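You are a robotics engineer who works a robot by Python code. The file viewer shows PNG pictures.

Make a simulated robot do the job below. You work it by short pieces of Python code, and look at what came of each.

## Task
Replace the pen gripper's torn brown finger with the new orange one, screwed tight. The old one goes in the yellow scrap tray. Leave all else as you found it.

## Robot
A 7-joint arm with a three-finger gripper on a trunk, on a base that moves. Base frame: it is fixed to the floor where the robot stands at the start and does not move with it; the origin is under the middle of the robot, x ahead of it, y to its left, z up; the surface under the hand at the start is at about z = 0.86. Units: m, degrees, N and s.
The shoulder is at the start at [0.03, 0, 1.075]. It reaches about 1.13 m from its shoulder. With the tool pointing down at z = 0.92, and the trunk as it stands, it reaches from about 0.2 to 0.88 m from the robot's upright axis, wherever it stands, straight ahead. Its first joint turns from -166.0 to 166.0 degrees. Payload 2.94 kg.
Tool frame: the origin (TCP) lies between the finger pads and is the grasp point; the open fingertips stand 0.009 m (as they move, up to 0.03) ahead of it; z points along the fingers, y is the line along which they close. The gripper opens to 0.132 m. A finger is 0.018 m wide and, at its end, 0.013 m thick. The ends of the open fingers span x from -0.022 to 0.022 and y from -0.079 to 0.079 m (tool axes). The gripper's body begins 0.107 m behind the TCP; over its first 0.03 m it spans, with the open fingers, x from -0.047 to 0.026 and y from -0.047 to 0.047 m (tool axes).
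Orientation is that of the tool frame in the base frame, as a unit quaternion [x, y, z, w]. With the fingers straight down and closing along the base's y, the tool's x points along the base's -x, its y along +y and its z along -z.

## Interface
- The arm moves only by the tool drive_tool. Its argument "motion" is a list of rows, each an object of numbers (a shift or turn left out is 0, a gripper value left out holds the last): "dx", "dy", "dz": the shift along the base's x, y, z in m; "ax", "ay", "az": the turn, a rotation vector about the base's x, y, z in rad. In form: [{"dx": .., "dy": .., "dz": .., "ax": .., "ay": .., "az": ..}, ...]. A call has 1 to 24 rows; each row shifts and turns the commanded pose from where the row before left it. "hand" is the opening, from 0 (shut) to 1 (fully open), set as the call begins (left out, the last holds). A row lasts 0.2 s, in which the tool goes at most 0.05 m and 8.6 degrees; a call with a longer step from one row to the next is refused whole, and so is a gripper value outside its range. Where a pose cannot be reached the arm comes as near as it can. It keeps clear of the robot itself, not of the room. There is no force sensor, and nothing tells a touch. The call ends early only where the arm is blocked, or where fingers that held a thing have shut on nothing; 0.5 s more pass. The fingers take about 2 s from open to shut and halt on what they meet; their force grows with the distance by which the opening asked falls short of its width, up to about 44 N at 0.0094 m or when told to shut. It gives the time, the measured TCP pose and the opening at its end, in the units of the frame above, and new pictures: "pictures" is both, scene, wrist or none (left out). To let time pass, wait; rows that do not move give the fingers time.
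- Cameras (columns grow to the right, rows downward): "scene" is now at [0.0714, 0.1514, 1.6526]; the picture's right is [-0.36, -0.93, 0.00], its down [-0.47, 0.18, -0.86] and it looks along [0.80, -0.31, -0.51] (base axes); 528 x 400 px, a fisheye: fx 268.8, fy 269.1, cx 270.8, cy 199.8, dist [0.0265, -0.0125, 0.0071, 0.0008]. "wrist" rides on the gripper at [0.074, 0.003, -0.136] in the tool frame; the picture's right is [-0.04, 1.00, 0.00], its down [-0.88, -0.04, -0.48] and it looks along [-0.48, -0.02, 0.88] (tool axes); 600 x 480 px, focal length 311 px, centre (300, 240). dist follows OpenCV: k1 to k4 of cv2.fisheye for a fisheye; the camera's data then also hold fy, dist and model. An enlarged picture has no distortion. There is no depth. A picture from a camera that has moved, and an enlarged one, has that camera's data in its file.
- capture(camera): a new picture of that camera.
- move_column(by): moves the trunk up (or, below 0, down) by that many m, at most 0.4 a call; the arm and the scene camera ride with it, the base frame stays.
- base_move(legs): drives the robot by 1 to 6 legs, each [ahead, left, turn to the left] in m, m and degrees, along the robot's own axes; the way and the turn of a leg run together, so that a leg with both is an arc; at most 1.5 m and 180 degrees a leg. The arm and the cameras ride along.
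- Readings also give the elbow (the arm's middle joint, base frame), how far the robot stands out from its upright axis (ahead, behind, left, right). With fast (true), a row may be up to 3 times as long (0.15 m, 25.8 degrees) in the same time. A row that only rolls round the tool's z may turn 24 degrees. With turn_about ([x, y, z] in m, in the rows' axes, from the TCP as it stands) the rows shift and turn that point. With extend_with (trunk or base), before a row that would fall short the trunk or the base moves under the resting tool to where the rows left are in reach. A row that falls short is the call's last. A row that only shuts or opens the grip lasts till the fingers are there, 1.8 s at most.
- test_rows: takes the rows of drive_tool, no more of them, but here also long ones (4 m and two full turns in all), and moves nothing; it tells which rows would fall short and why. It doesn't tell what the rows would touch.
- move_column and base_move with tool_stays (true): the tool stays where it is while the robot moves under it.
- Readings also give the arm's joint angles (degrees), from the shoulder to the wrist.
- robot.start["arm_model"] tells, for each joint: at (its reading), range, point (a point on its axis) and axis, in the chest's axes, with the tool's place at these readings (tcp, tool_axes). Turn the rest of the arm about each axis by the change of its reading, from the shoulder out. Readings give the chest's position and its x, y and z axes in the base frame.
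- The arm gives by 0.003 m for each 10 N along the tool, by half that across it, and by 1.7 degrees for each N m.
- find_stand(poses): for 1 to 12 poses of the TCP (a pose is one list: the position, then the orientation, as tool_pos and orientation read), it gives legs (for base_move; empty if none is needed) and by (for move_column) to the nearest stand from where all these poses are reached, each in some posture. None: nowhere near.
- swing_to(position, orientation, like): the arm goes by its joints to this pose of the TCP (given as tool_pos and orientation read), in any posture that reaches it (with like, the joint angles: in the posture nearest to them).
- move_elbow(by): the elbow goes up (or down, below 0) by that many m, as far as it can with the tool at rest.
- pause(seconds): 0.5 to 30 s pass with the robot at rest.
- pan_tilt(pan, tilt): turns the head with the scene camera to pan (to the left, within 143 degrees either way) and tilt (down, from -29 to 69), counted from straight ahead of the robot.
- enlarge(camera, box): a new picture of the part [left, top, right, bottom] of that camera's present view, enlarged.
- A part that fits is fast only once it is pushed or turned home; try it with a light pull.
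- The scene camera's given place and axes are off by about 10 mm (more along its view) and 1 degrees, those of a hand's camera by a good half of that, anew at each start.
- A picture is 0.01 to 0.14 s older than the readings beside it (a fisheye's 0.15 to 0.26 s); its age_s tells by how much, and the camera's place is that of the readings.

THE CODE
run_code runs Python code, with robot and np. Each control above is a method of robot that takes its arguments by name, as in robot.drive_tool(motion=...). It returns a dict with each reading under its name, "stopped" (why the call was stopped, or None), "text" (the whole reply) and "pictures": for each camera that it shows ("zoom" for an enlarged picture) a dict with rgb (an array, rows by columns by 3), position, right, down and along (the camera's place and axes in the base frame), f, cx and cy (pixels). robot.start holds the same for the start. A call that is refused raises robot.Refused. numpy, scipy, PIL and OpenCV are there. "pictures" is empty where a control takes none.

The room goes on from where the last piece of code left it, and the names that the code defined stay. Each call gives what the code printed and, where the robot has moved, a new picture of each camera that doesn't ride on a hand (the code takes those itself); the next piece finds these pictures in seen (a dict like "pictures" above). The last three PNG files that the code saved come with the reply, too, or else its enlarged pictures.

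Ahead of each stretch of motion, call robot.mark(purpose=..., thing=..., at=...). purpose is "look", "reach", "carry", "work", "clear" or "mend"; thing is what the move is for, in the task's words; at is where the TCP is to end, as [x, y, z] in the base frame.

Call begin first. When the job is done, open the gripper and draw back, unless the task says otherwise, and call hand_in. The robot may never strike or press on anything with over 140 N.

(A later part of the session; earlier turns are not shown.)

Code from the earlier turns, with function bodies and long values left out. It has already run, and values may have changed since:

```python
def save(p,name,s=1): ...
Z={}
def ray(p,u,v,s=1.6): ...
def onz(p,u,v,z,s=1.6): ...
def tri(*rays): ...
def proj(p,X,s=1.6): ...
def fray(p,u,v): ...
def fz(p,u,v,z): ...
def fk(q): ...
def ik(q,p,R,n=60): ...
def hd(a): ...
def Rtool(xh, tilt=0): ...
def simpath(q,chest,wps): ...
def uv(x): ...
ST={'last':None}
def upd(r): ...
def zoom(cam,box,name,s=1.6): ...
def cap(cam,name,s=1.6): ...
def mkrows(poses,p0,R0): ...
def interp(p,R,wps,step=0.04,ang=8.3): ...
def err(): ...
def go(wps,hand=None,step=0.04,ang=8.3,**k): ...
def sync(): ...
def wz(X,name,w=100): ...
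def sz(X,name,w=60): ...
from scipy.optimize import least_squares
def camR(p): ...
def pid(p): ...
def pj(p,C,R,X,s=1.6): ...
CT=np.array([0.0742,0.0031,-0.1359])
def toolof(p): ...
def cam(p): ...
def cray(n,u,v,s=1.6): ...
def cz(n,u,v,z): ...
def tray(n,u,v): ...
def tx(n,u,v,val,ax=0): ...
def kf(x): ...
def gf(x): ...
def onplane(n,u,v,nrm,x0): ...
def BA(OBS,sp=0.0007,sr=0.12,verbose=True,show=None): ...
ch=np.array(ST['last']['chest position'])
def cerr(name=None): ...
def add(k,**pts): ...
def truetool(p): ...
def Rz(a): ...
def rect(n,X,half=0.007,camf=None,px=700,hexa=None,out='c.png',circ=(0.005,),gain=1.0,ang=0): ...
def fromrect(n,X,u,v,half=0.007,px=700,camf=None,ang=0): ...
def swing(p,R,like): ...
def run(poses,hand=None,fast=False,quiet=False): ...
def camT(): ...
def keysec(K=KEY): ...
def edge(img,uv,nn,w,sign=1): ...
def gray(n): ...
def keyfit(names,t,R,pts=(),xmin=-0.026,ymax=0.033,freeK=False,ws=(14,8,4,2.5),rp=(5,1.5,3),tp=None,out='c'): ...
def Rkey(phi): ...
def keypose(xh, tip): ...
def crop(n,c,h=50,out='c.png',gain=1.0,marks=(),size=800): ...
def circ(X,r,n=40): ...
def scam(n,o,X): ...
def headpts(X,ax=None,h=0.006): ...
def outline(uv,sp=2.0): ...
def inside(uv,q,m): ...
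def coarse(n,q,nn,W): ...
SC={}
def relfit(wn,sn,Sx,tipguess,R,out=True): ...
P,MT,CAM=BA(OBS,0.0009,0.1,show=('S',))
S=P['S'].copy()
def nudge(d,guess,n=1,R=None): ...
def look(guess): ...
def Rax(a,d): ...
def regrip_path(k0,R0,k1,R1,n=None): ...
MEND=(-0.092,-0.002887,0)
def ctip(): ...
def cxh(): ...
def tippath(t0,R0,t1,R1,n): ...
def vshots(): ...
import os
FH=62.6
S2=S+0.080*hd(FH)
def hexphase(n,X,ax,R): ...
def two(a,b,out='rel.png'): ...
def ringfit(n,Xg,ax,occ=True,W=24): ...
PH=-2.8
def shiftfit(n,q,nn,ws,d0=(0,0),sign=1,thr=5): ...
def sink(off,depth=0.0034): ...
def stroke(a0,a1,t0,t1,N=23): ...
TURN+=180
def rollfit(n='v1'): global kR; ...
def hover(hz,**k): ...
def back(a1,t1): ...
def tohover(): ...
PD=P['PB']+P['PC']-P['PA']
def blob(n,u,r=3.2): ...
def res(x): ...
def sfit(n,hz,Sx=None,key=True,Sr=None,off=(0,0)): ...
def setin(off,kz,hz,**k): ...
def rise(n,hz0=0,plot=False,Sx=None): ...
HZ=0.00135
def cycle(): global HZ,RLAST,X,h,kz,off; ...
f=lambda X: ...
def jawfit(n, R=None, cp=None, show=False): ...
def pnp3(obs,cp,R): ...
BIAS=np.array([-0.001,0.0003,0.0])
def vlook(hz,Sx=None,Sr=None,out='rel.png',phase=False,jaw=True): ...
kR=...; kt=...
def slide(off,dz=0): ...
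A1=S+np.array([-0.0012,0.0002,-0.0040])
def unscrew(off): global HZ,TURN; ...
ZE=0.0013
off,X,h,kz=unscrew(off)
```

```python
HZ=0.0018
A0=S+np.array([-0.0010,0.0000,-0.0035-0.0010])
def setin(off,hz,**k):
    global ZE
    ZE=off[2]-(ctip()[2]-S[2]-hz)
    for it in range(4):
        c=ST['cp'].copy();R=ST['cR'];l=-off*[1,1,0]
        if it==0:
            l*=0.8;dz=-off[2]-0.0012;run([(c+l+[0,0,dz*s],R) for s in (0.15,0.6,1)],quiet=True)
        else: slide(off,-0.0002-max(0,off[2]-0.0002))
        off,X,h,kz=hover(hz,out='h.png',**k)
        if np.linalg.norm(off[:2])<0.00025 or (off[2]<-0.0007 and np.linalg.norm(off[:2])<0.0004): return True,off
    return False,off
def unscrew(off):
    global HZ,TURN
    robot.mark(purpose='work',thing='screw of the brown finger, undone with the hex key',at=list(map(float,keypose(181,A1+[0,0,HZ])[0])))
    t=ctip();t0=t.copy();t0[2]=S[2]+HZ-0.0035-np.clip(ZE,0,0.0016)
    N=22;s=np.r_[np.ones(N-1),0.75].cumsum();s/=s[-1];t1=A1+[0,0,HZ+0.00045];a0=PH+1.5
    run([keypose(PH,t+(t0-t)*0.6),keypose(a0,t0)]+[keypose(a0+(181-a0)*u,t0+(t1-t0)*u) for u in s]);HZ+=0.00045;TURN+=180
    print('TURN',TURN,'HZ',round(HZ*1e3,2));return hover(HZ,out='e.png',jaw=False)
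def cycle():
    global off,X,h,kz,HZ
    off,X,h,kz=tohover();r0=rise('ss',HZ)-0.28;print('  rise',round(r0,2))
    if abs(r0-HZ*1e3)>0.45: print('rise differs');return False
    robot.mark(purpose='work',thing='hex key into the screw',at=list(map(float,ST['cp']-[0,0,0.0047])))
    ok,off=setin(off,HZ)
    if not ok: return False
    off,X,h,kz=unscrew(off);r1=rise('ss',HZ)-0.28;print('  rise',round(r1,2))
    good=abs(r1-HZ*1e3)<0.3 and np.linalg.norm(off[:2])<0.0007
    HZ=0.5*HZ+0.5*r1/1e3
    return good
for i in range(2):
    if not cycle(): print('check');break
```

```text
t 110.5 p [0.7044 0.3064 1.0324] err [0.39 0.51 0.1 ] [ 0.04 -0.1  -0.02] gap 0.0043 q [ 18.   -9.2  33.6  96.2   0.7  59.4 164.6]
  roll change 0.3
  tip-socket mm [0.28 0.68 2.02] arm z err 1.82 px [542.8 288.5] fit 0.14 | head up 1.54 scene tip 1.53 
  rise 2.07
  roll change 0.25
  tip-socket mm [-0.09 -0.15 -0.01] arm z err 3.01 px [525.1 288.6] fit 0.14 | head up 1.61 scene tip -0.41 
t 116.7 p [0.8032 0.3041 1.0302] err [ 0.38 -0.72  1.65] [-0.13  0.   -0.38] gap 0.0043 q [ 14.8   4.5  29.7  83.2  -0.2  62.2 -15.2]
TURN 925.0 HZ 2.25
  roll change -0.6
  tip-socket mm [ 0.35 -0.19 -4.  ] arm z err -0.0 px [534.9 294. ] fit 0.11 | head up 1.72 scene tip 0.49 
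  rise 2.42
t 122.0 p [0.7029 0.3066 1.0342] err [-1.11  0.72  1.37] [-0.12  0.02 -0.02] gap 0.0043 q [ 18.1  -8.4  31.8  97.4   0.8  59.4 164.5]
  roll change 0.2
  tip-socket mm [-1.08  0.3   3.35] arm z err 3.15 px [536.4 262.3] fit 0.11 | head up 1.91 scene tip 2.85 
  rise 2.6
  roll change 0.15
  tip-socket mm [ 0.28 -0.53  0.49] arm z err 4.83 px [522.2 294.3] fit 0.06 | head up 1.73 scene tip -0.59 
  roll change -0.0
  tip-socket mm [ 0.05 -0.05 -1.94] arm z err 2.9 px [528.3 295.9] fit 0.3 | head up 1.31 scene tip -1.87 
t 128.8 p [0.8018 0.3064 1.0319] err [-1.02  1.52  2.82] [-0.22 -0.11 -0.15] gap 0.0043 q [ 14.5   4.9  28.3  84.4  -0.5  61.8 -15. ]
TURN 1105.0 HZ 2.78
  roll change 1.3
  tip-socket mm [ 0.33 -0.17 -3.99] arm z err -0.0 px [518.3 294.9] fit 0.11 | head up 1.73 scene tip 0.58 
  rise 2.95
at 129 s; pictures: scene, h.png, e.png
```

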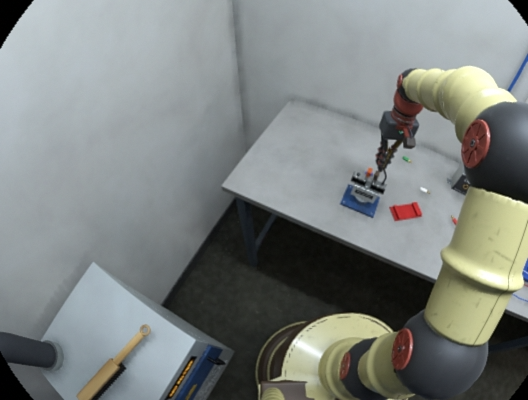

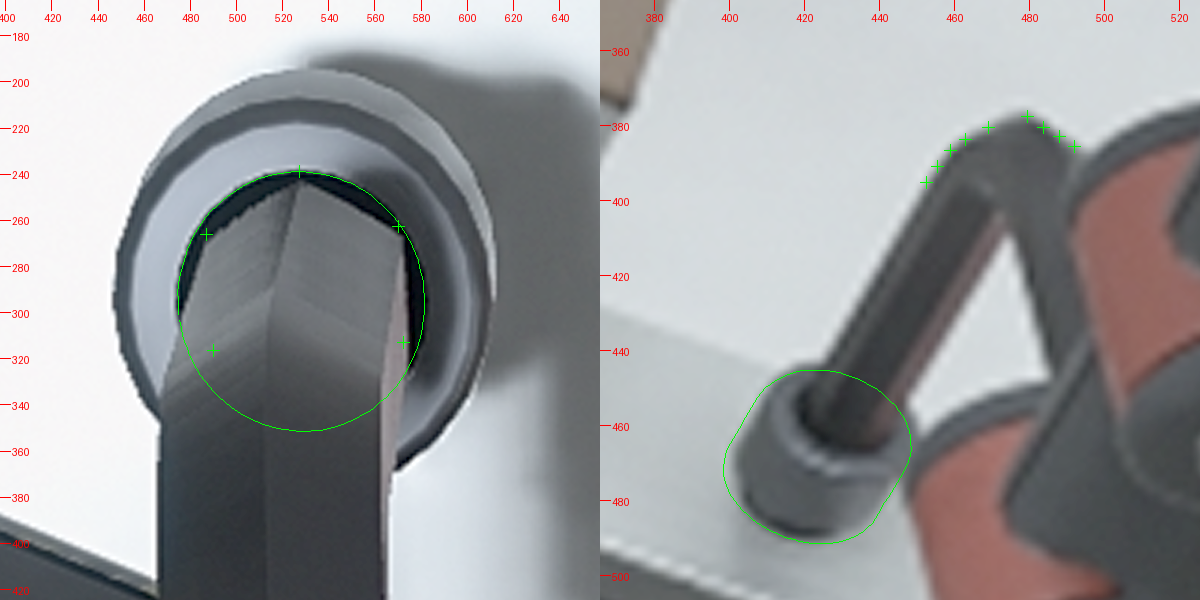

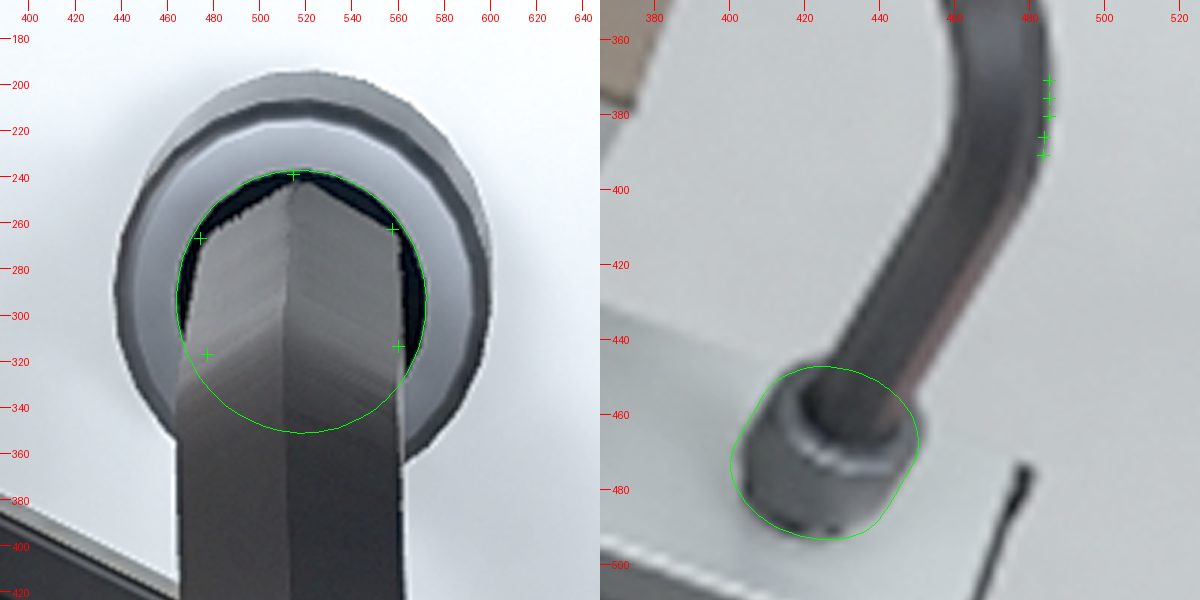

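```python
HZ=0.00305;ZEf=0.0028
def tohover():
    t1=A0.copy();t1[2]=S[2]+HZ+0.0016-ZEf
    robot.mark(purpose='carry',thing='hex key, set anew in the screw',at=list(map(float,keypose(PH,t1-[0,0,0.005])[0])))
    run(back(PH,t1));return hover(HZ,out='h.png')
def unscrew(off):
    global HZ,TURN,ZEf
    ZEf=0.4*ZEf+0.6*np.clip(ZE,ZEf-0.002,ZEf+0.002)
    t=ctip();t0=t.copy();t0[2]=S[2]+HZ-0.0034-ZEf
    N=22;s=np.r_[np.ones(N-1),0.75].cumsum();s/=s[-1];t1=A1.copy();t1[2]=t0[2]+0.0005+0.0003;a0=PH+1.5
    robot.mark(purpose='work',thing='screw of the brown finger, undone with the hex key',at=list(map(float,keypose(181,t1)[0])))
    run([keypose(PH,t+(t0-t)*0.6),keypose(a0,t0)]+[keypose(a0+(181-a0)*u,t0+(t1-t0)*u) for u in s]);HZ+=0.0005;TURN+=180
    print('TURN',TURN,'HZ',round(HZ*1e3,2),'ZEf',round(ZEf*1e3,2));return hover(HZ,out='e.png',jaw=False)
def cycle():
    global off,X,h,kz,HZ
    off,X,h,kz=tohover();r0=rise('ss',HZ)-0.28;print('  rise',round(r0,2))
    if abs(r0-HZ*1e3)>0.3: print('rise differs');return False
    robot.mark(purpose='work',thing='hex key into the screw',at=list(map(float,ST['cp']-[0,0,0.0047])))
    ok,off=setin(off,HZ)
    if not ok: return False
    BIAS[2]=-ZEf
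    off,X,h,kz=unscrew(off);r1=rise('ss',HZ)-0.12;print('  rise',round(r1,2))
    return abs(r1-HZ*1e3)<0.3 and np.linalg.norm(off[:2])<0.0007
print(cycle())
```

```text
t 134.0 p [0.7035 0.3076 1.0355] err [-0.53  1.31  3.35] [-0.08  0.09 -0.25] gap 0.0043 q [ 17.1  -7.9  30.5  98.4  -1.2  58.7 166.7]
  roll change -0.15
  tip-socket mm [-0.35  0.15  3.33] arm z err 4.53 px [521.4 275.8] fit 0.15 | head up 1.67 scene tip 1.7 
  rise 3.12
  roll change -0.05
  tip-socket mm [-0.01 -0.09 -1.28] arm z err 4.46 px [517.9 293.7] fit 0.18 | head up 1.63 scene tip -2.76 
t 140.2 p [0.8031 0.3048 1.0296] err [0.28 0.19 2.69] [-0.18  0.34  0.08] gap 0.0043 q [ 15.1   6.3  27.1  84.4   0.7  62.4 -16.3]
TURN 1285.0 HZ 3.55 ZEf 3.84
  roll change -0.25
  tip-socket mm [ 0.2  -0.09 -4.14] arm z err 2.8 px [522.6 297.4] fit 0.1 | head up 3.21 scene tip -2.33 
  rise 3.68
True
at 140 s; pictures: scene, h.png, e.png
```

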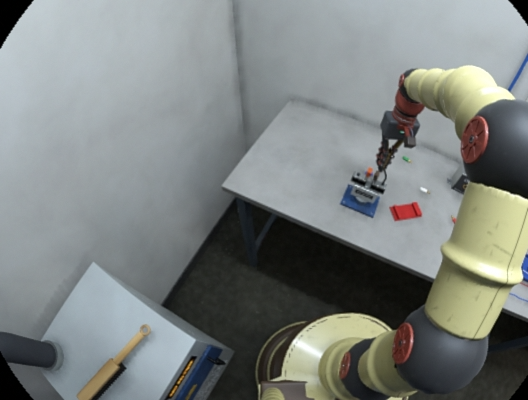

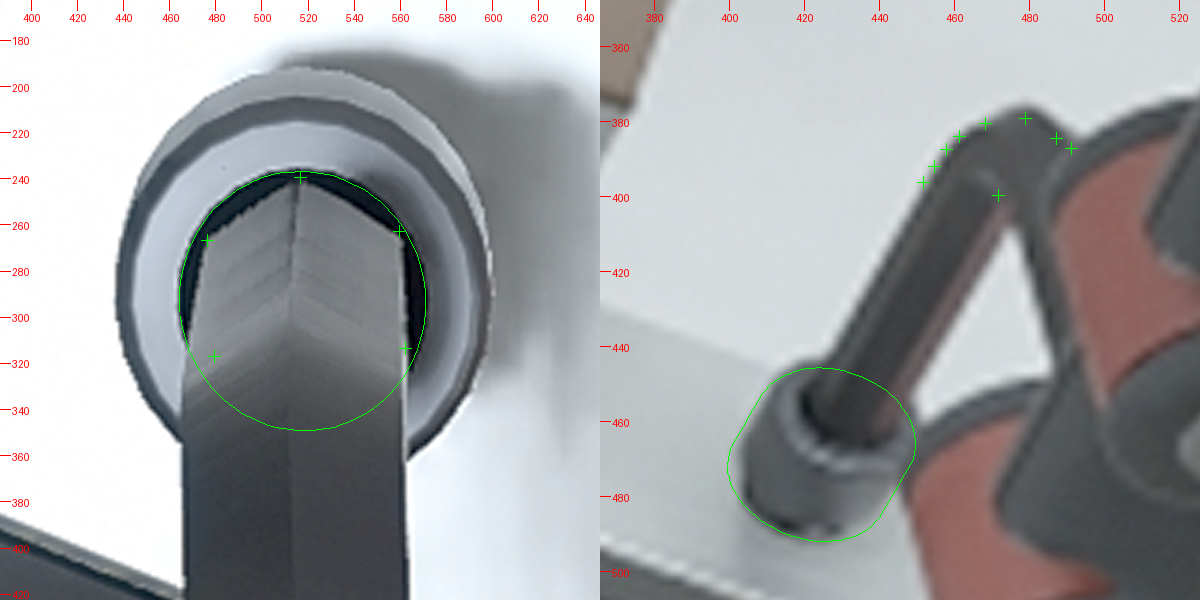

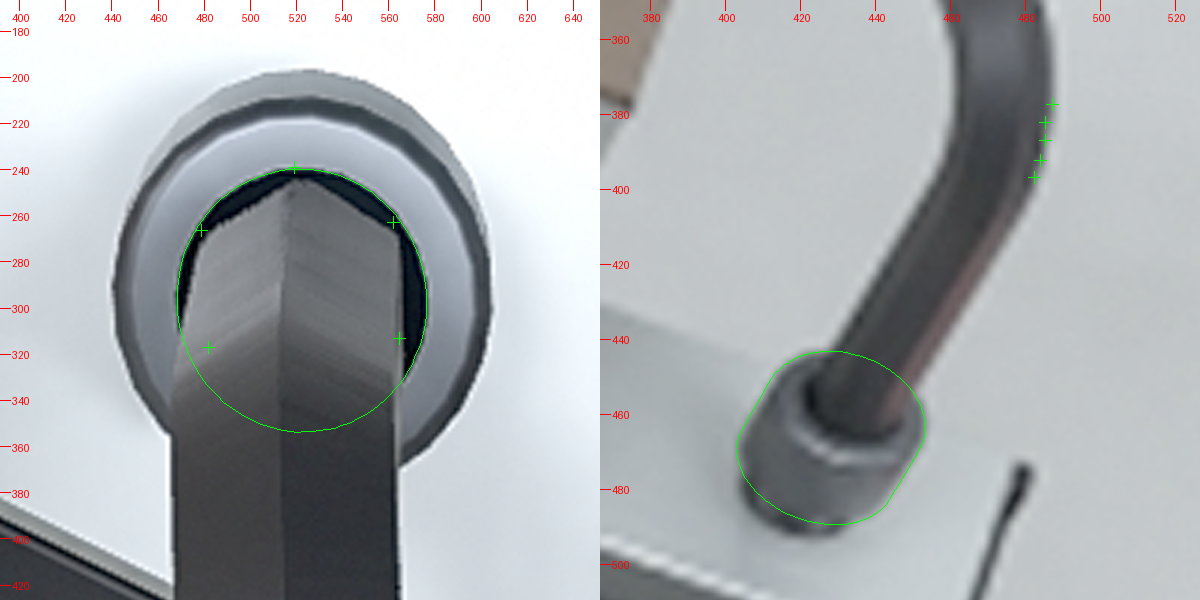

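```python
ST['cp']=ST['cp']+[0,0,0.0029];ZEf-=0.0029-0.0004
for i in range(2):
    if not cycle(): print('check');break
```

```text
t 145.3 p [0.7038 0.3072 1.0336] err [-0.23  1.03 -0.51] [-0.07  0.21 -0.25] gap 0.0043 q [ 17.3  -7.1  29.7  98.8  -0.6  58.5 166.2]
  roll change 0.1
  tip-socket mm [0.33 0.44 0.48] arm z err 0.22 px [528.9 294.1] fit 0.1 | head up 2.27 scene tip -0.24 
  rise 3.57
  roll change -0.05
  tip-socket mm [0.21 0.13 0.06] arm z err 1.49 px [524.  293.6] fit 0.11 | head up 2.36 scene tip -0.67 
t 151.1 p [0.803  0.3043 1.031 ] err [ 0.18 -0.36  0.42] [ 0.02  0.23 -0.15] gap 0.0043 q [ 15.1   6.5  26.4  85.    0.7  62.1 -16.1]
TURN 1465.0 HZ 4.05 ZEf 0.67
  roll change -0.0
  tip-socket mm [ 0.02 -0.07 -2.43] arm z err 1.34 px [522.  296.3] fit 0.11 | head up 3.8 scene tip -1.57 
  rise 4.08
t 156.6 p [0.7042 0.3068 1.0339] err [ 0.17  0.61 -1.38] [ 0.21  0.09 -0.24] gap 0.0043 q [ 17.4  -6.7  29.   99.3  -0.5  58.3 166.1]
  roll change 0.05
  tip-socket mm [0.33 0.13 0.22] arm z err -0.71 px [523.8 295.2] fit 0.18 | head up 3.46 scene tip 0.65 
  rise 4.12
  roll change -0.05
  tip-socket mm [-0.16  0.13 -1.03] arm z err -0.54 px [523.2 290. ] fit 0.17 | head up 3.68 scene tip 0.33 
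t 162.6 p [0.803  0.3057 1.0305] err [ 0.18  1.04 -1.4 ] [-0.1   0.23 -0.38] gap 0.0043 q [ 15.1   6.9  25.8  85.4   0.5  62.2 -15.8]
TURN 1645.0 HZ 4.55 ZEf -0.16
  roll change 0.15
  tip-socket mm [ 0.05 -0.15 -2.27] arm z err 0.67 px [521.9 295.3] fit 0.15 | head up 3.55 scene tip -3.22 
  rise 3.93
check
at 163 s; pictures: scene, h.png, e.png
```

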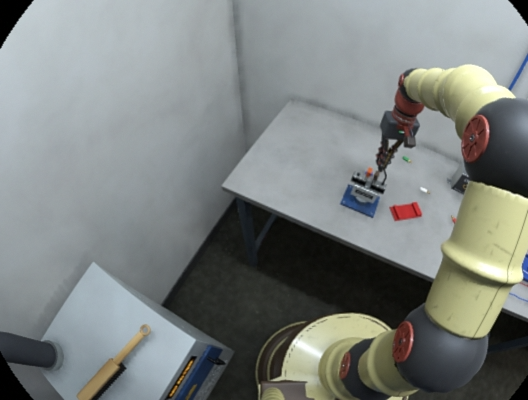

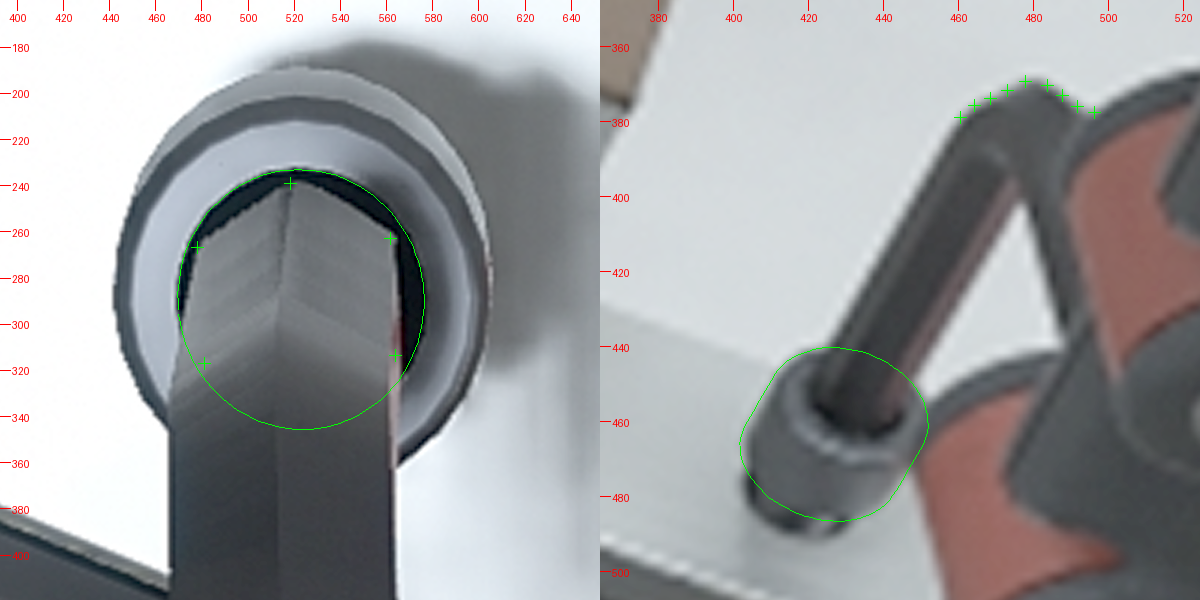

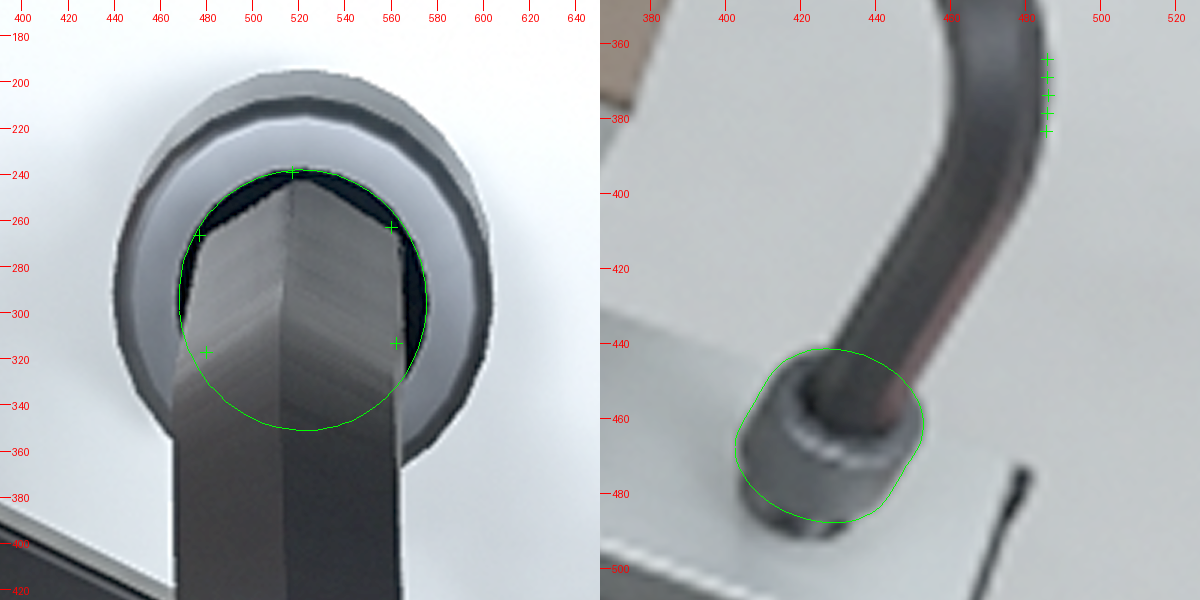

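```python
HZ=0.004
t0=ctip();print((t0-S)*1e3)
XS=152.6;t1=S2+[-0.001,0,0.006]-hd(XS)*0.008
path=[keypose(180,t0+[0,0,0.0012]),keypose(178.5,t0+[0,0,0.003]),keypose(177.5,t0+[0,0,0.007]),keypose(176,t0+[0,0,0.02]),keypose(172,t0+[0,0,0.038])]
for s,z in ((0.08,0.05),(0.28,0.057),(0.55,0.058),(0.8,0.054),(0.95,0.044),(1,0.028),(1,0.014)):
    t=t0+(t1-t0)*s;t[2]=S[2]+z;path.append(keypose(170+(XS-170)*s,t))
path+=[keypose(XS,t1),keypose(XS,t1)]
robot.mark(purpose='carry',thing='hex key, to the other screw for a regrip',at=list(map(float,keypose(XS,S2)[0])))
run(path)
zoom('wrist',[235,85,335,165],'v1');zoom('wrist',[95,85,215,181],'o1');sz(S+[0,0,0.015]+0.04*hd(FH),'ss',50)
```

```text
[-1.1985  0.1136  1.6059]
t 165.5 p [0.8424 0.3486 1.0331] err [ 1.07  0.48 -3.2 ] [ 0.1   0.39 -0.43] gap 0.0043 q [10.2 10.7 24.4 81.1  0.8 63.6 17.5]
at 166 s; pictures: scene, v1.png, o1.png, ss.png
```

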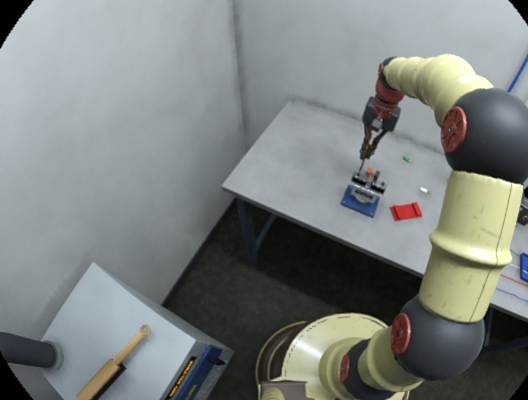

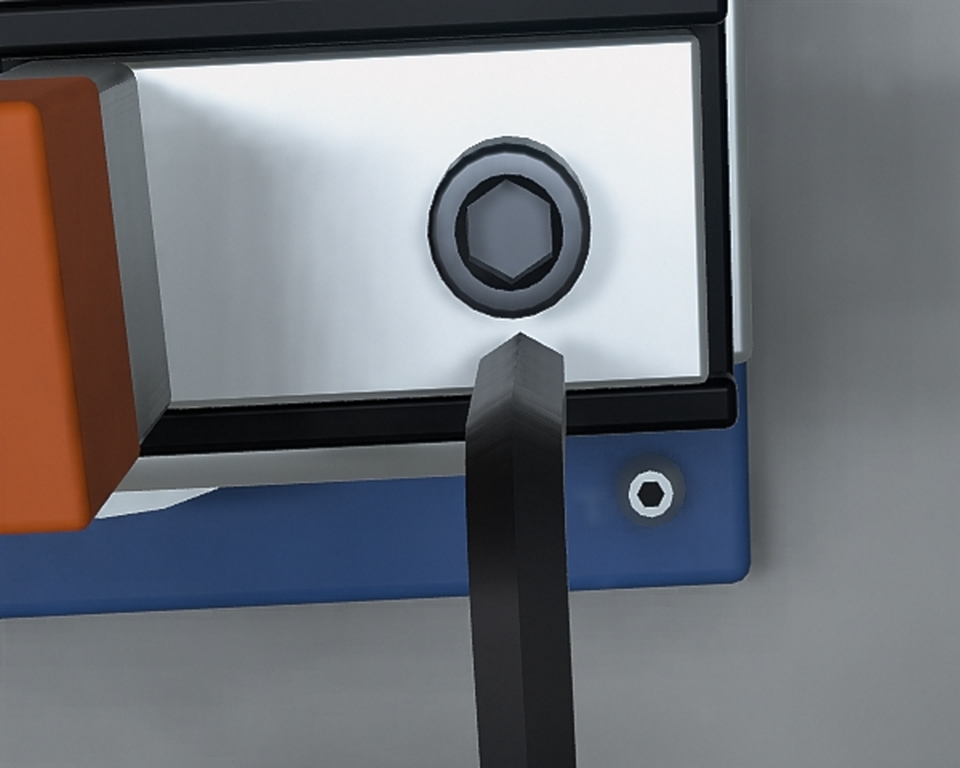

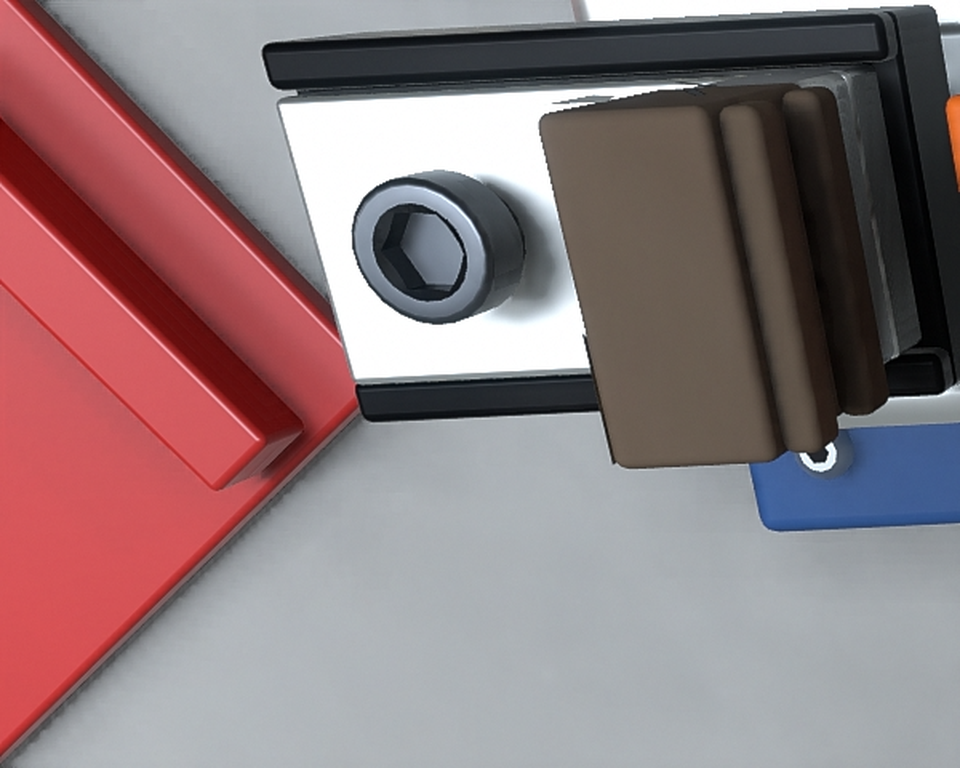

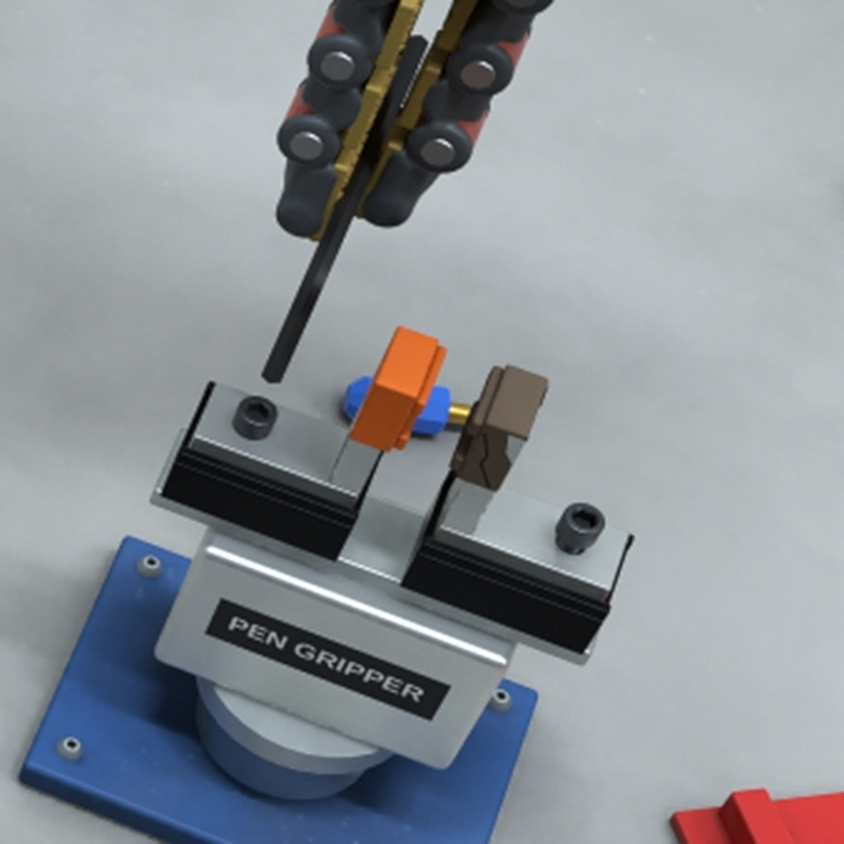

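```python
def jawfit(n,R=None,cp=None,show=False,two_=False):
    R=ST['cR'] if R is None else R; cp=ST['cp'] if cp is None else cp
    ex,ey=hd(FH),hd(FH+90);O=S
    if two_: ex=-ex;O=S2
    Wp=[];Wn=[]
    def line(a,b,nrm,m):
        for u in np.linspace(0,1,m): v=np.array(a)*(1-u)+np.array(b)*u;Wp.append(O+(ex*v[0]+ey*v[1]+[0,0,v[2]])/1e3);Wn.append(ex*nrm[0]+ey*nrm[1])
    for s in (1,-1): line((-10,s*9.7,-6),(18,s*9.7,-6),(0,-s),30)
    line((-11.75,-8,-6),(-11.75,8,-6),(1,0),20)
    Wp_,Wn_=np.array(Wp),np.array(Wn);C,Rc=camT();p=Z[n];img=gray(n)
    def f(x,W): Rx=Rz(x[3]*1e3)@R;return pj(p,cp+x[:3]+Rx@C,Rx@Rc,W,1)
    x=np.zeros(4);ku=pj(p,C,Rc,kt+keysec()[2][10:].reshape(-1,3)@kR.T,1)
    for w in (22,8,3,2):
        q=f(x,Wp_);nn=f(x,Wp_+Wn_*1e-4)-q;nn/=np.linalg.norm(nn,axis=1)[:,None];e,g=edge(img,q,nn,w);k=(g>8)&~inside(ku,q,w+3)
        so=least_squares(lambda x:((f(x,Wp_[k])-e[k])*nn[k]).sum(1)/0.3,x,loss='soft_l1',x_scale=1e-3);x=so.x
    return x,np.median(abs(so.fun))*.3
PINS=np.array([[0.0225,0.0151,0.0009],[0.0095,-0.0146,0.0005]])
def look2(hguess,cal=False,out='rel.png',box=[235,85,335,165]):
    zoom('wrist',box,'v1');sz(S+[0,0,0.015]+0.04*hd(FH),'ss',50);os.remove('ss.png');os.remove('v1.png');ro=rollfit()
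    R=ST['cR'];ax=R.T@[0,0,1.];tipT=kt+kR[:,1]*0.033;Xg=R.T@(S2+[-0.001,0,0]-ST['cp']);Xg+=ax*((tipT-Xg)@ax-hguess)
    X,u,dr,m,mk=ringfit('v1',Xg,ax,W=30);o,d=tray('v1',*u)
    offs=lambda h:R@(tipT-(o+d*((tipT-ax*h-o)@ax)/(d@ax)))
    p=Z['ss'];f=lambda X:pj(p,SC['C'],SC['R'],X,1);U_=lambda u:(u+.5)*1.6-.5
    q,nn=outline(f(circ(P['PC'],0.0012)),0.6);q2,n2=outline(f(circ(PD,0.0012)),0.6);q3,n3=outline(f(circ(P['PB'],0.0012)),0.6)
    q=np.vstack([q,q2,q3]);nn=np.vstack([nn,n2,n3]);ref=shiftfit('ss',q,nn,(1.5,1),coarse('ss',q,nn,10))[0][:2]
    pin=lambda h:[S2+offs(h)+R@(a-tipT) for a in PINS];disc=np.array([R@np.array([0,np.cos(a),np.sin(a)])*0.0042 for a in np.linspace(0,6.28,24)])
    oo=[outline(f(a+disc),1) for a in pin(hguess)];q=np.vstack([a for a,b in oo]);nn=-np.vstack([b for a,b in oo])
    dp=shiftfit('ss',q,nn,(2,1.5),coarse('ss',q,nn,12))[0][:2];pu=f(np.mean(pin(hguess),0))+dp-ref;marks=[U_(a+dp) for a,b in oo]
    if cal:
        q,nn=outline(f(headpts(S2)),1);dh=shiftfit('ss',q,nn,(3,2),coarse('ss',q,nn,12))[0][:2]
        Vs=keysec()[2];K3=lambda y0,y1:np.vstack([(Vs[-1]-[0,0.033+y,0])@(R@kR).T for y in (y0,y1)])+S2+offs(hguess)
        q,nn=outline(f(K3(0,0.02)),1);k=~inside(f(K3(0.015,0.02)),q,0.5);dk=shiftfit('ss',q[k],nn[k],(3,2),dh+coarse('ss',q[k]+dh,nn[k],8))[0][:2];marks.append(U_(q+dk))
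        J=f(S2+offs(hguess+0.001))-f(S2+offs(hguess));h=hguess+0.001*((dk-dh)@J)/(J@J);SC['pin']=pu-f(np.mean(pin(h),0));print('cal',h,dk-dh,SC['pin'])
    J=f(np.mean(pin(hguess+0.001),0))-f(np.mean(pin(hguess),0));h=hguess+0.001*((pu-SC['pin']-f(np.mean(pin(hguess),0)))@J)/(J@J)
    hj=ctip()[2]-S2[2]+jawfit('v1',two_=True)[0][2]
    if cal: SC['j2']=hj-h
    C,Rc=camT();hx=pj(Z['v1'],C,Rc,kt+keysec()[2][-1][[5,0,1]]@kR.T)
    if out: two(('v1',u,150,mk+list(hx)),('ss',U_(f(S2+[0.015,-0.008,0.028])),180,marks),out)
    print('  tip-socket',np.round(offs(h)*1e3,2),'by plate',round((hj-SC['j2'])*1e3,2),'cmd',np.round((ctip()-S2)*1e3,2),'px',np.round(u,1),'roll',round(ro,2),('phase',round(hexphase('v1',X,ax,R),1)) if cal else '')
    return offs(h),offs(hj-SC['j2'])
off,_=look2(0.004,True)
```

```text
cal 0.0047812799162592215 [ 0.8568 -0.9862] [ 6.7336 -5.615 ]
  tip-socket [ 7.35 -3.45  4.78] by plate 4.78 cmd [ 6.12 -3.66  6.  ] px [508.6 232.5] roll -0.05 ('phase', np.float64(-26.9))
at 166 s; pictures: rel.png
```

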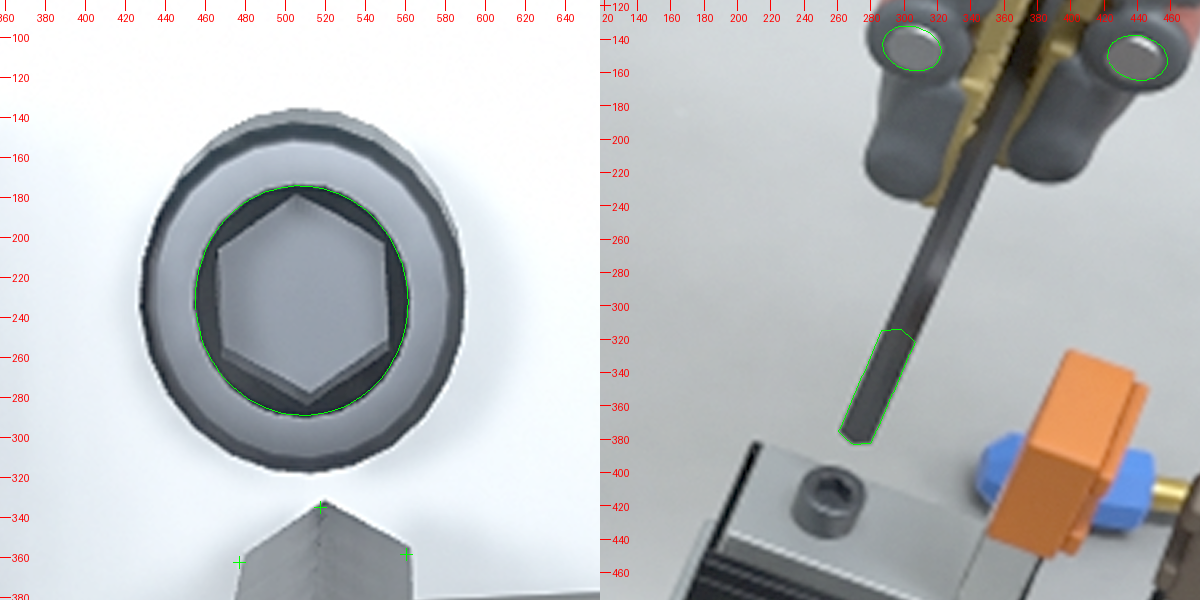

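```python
zoom('wrist',[220,175,370,295],'v2');save(Z['v1'],'v1.png',1.6)
sg=np.sign(kR[1,2])
kt,kR,_=keyfit(['v1','v2'],kt,kR,[('v2',(492,742),MEND),('v1',(520,332),(0.002887,0.033,0)),('v1',(563,355.5),(0.001443,0.033,0.0025*sg)),('v1',(479,360),(0.001443,0.033,-0.0025*sg))],ymax=0.002,xmin=-0.028,rp=(3,.15,3),tp=(.002,.002,.0002),out=None)
off,_=look2(0.0048,True,out=None)
t1=ctip()-off+[0,0,0.0012];t0=ctip()
run([keypose(153,t0+(t1-t0)*[.7,.7,.4]),keypose(153,t1),keypose(153,t1)]);off,o2=look2(0.0012)
```

```text
key corner [49.7584  0.0247 14.1051] tip [49.7296 -0.2424 47.104 ] x [1.     0.0016 0.0009] y [-0.0009 -0.0081  1.    ] angle from z 0.46 med px 0.1 sd [0.09 0.02 0.2 ] [0.07 0.17 0.06] 
cal 0.004975854294620633 [ 0.6656 -0.0385] [ 6.812  -5.5129]
  tip-socket [ 7.2  -3.3   4.98] by plate 4.98 cmd [ 5.98 -3.51  6.12] px [508.6 232.6] roll 0.1 ('phase', np.float64(-26.8))
t 166.4 p [0.8343 0.3517 1.0303] err [-0.09 -0.13 -2.17] [ 0.17  0.16 -0.5 ] gap 0.0043 q [10.   9.6 24.9 82.5  0.8 62.8 17.1]
  tip-socket [-0.4  -0.41  0.86] by plate -3.68 cmd [-1.2  -0.16  2.34] px [531.8 383.5] roll -0.1
at 166 s; pictures: scene, v2.png, rel.png
```

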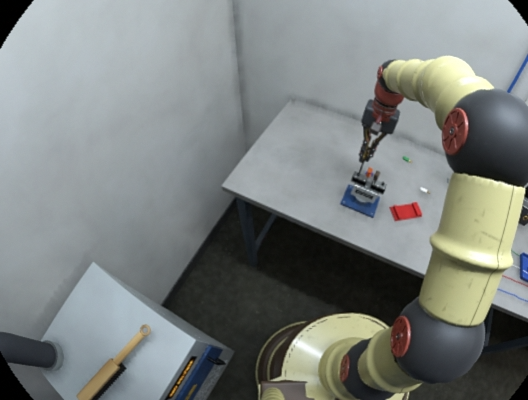

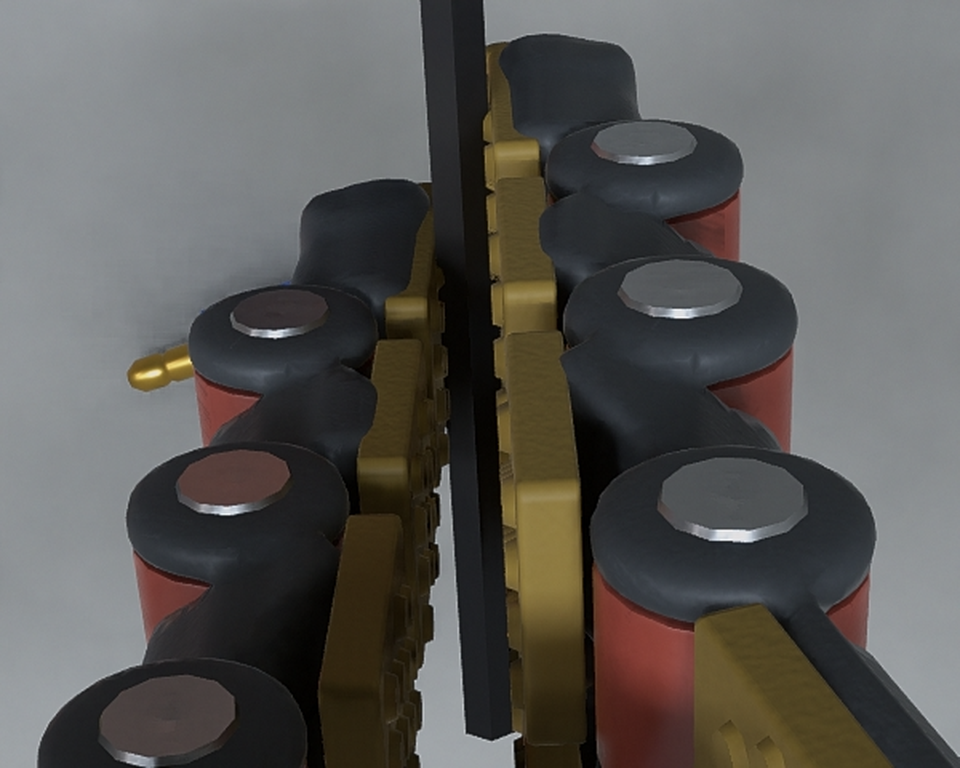

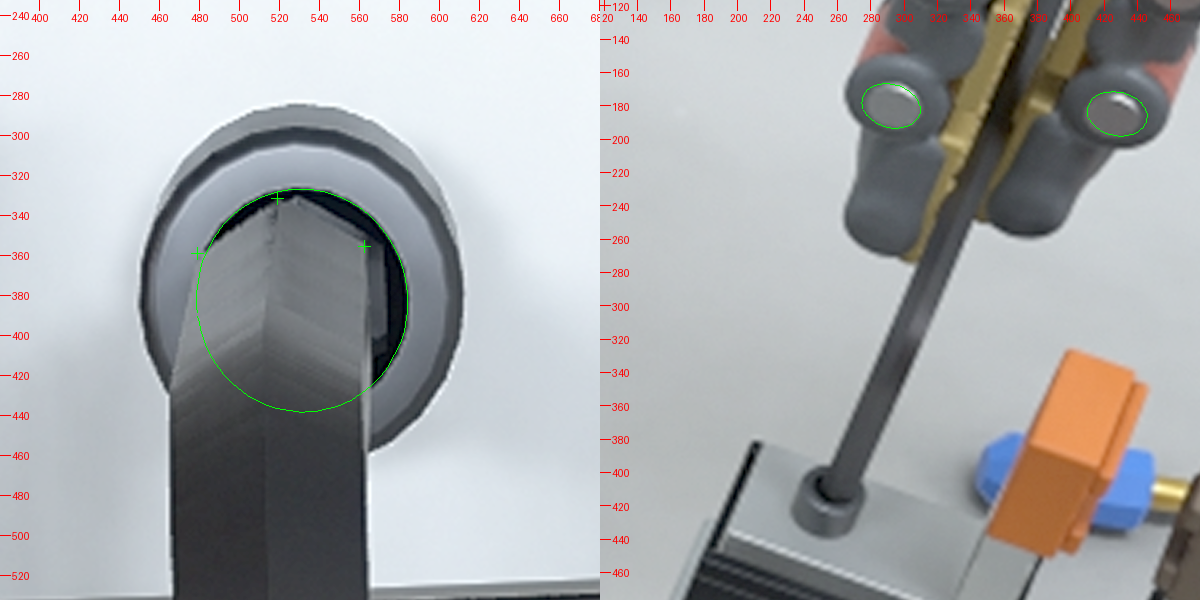

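```python
robot.mark(purpose='work',thing='hex key into the other screw, as a holder',at=list(map(float,ST['cp']-[0,0,0.0044])))
c=ST['cp'].copy();R=ST['cR'];l=-off*[.85,.85,0];dz=-off[2]-0.0012
run([(c+l+[0,0,dz*s],R) for s in (0.15,0.6,1,1)]);off,o2=look2(-0.0008)
```

```text
t 167.5 p [0.8346 0.3517 1.028 ] err [-0.13 -0.48 -2.42] [ 0.2   0.28 -0.39] gap 0.0043 q [ 9.9  9.8 24.9 82.4  0.8 62.8 17.2]
  tip-socket [ 0.19 -0.03 -1.5 ] by plate -4.72 cmd [-0.88  0.17  0.29] px [520.5 383.8] roll 0.05
at 168 s; pictures: scene, rel.png
```

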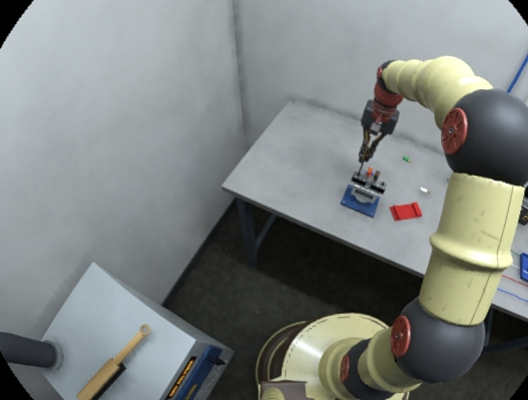

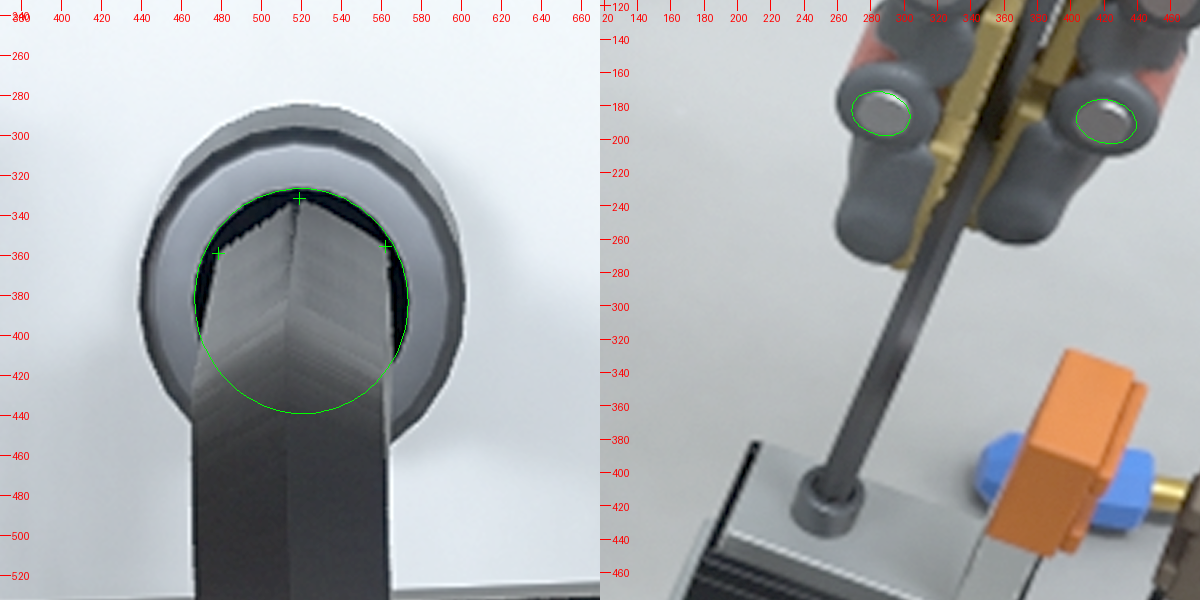

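```python
c=ST['cp'].copy();R=ST['cR']
run([(c+[-0.0001,0,-z],R) for z in (0.0014,0.0026,0.0026)]);off,o2=look2(-0.0035)
piv=ctip()+[0,0,0.0017];axl=hd(153+90)
lean=[(piv+Rax(axl,-a)@(ST['cp']-piv),Rax(axl,-a)@R) for a in (2,4,6)]
print(lean[-1][0]-ST['cp'])
cp,cR=ST['cp'],ST['cR'];ST['cp'],ST['cR']=lean[-1];pth=regrip_path(kt,kR,np.array([0.0493,0.0003,0.0175]),Rkey(78));ST['cp'],ST['cR']=cp,cR
print(robot.test_rows(motion=mkrows(lean+pth,cp,cR))['text']);p,R=pth[-1]
print([gf(p+R@np.array(a)) for a in (CT,[0.047,-0.047,-0.107],[0.009,-0.035,0.0],[0.009,-0.035,-0.05])])
_=simpath(ST['q'],ch,[('e',*pth[-1])])
```

```text
t 168.2 p [0.8345 0.3522 1.0258] err [-0.13  0.02 -2.02] [ 0.2   0.28 -0.39] gap 0.0043 q [ 9.9 10.  25.  82.4  0.8 62.7 17.2]
  tip-socket [ 0.2  -0.04 -3.89] by plate -6.54 cmd [-0.99  0.14 -2.31] px [519.5 389.8] roll 0.05 
[ 0.004  -0.002  -0.0055]
every row is in reach
[array([-69.9,  17.8,  67.6]), array([-51.9,  -3.4,  10. ]), array([ 55.5, -39.3,  -4.4]), array([  6.6, -40.8,   5.9])]
e [ 37.  21.  38.  83.  74.  87. -46.] 0.0 min j6 60
at 168 s; pictures: scene, rel.png
```

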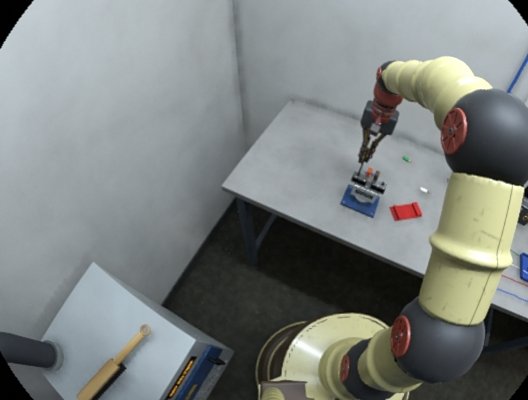

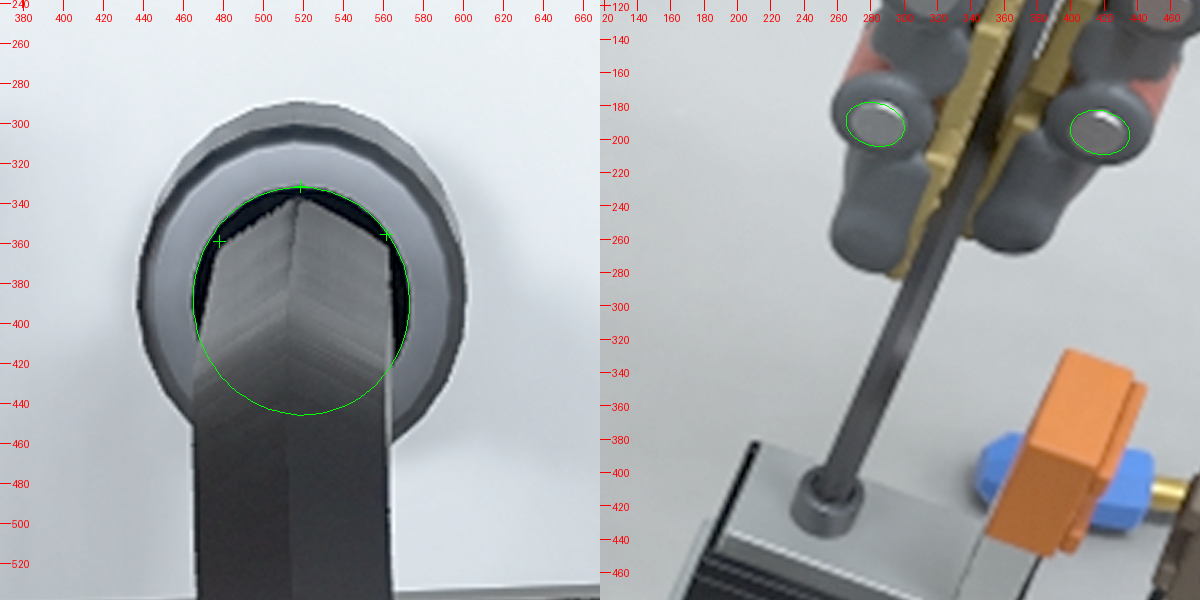

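```python
robot.mark(purpose='reach',thing='hex key, gripped anew to be laid flat',at=list(map(float,pth[-1][0])))
lean=[(p-[0,0,0.0002],R) for p,R in lean]
run(lean)
r=robot.drive_tool(motion=[{}],hand=0.024/0.132);upd(r)
zoom('wrist',[235,95,335,175],'v1');zoom('wrist',[220,175,370,295],'v2');sz(S+[0,0,0.015]+0.04*hd(FH),'ss',50)
```

```text
t 169.3 p [0.8387 0.3489 1.0207] err [ 0.09 -1.25 -1.47] [ 0.04  0.33 -0.41] gap 0.0043 q [10.9 14.9 23.4 78.1  2.7 69.4 15.7]
at 170 s; pictures: scene, v1.png, v2.png, ss.png
```

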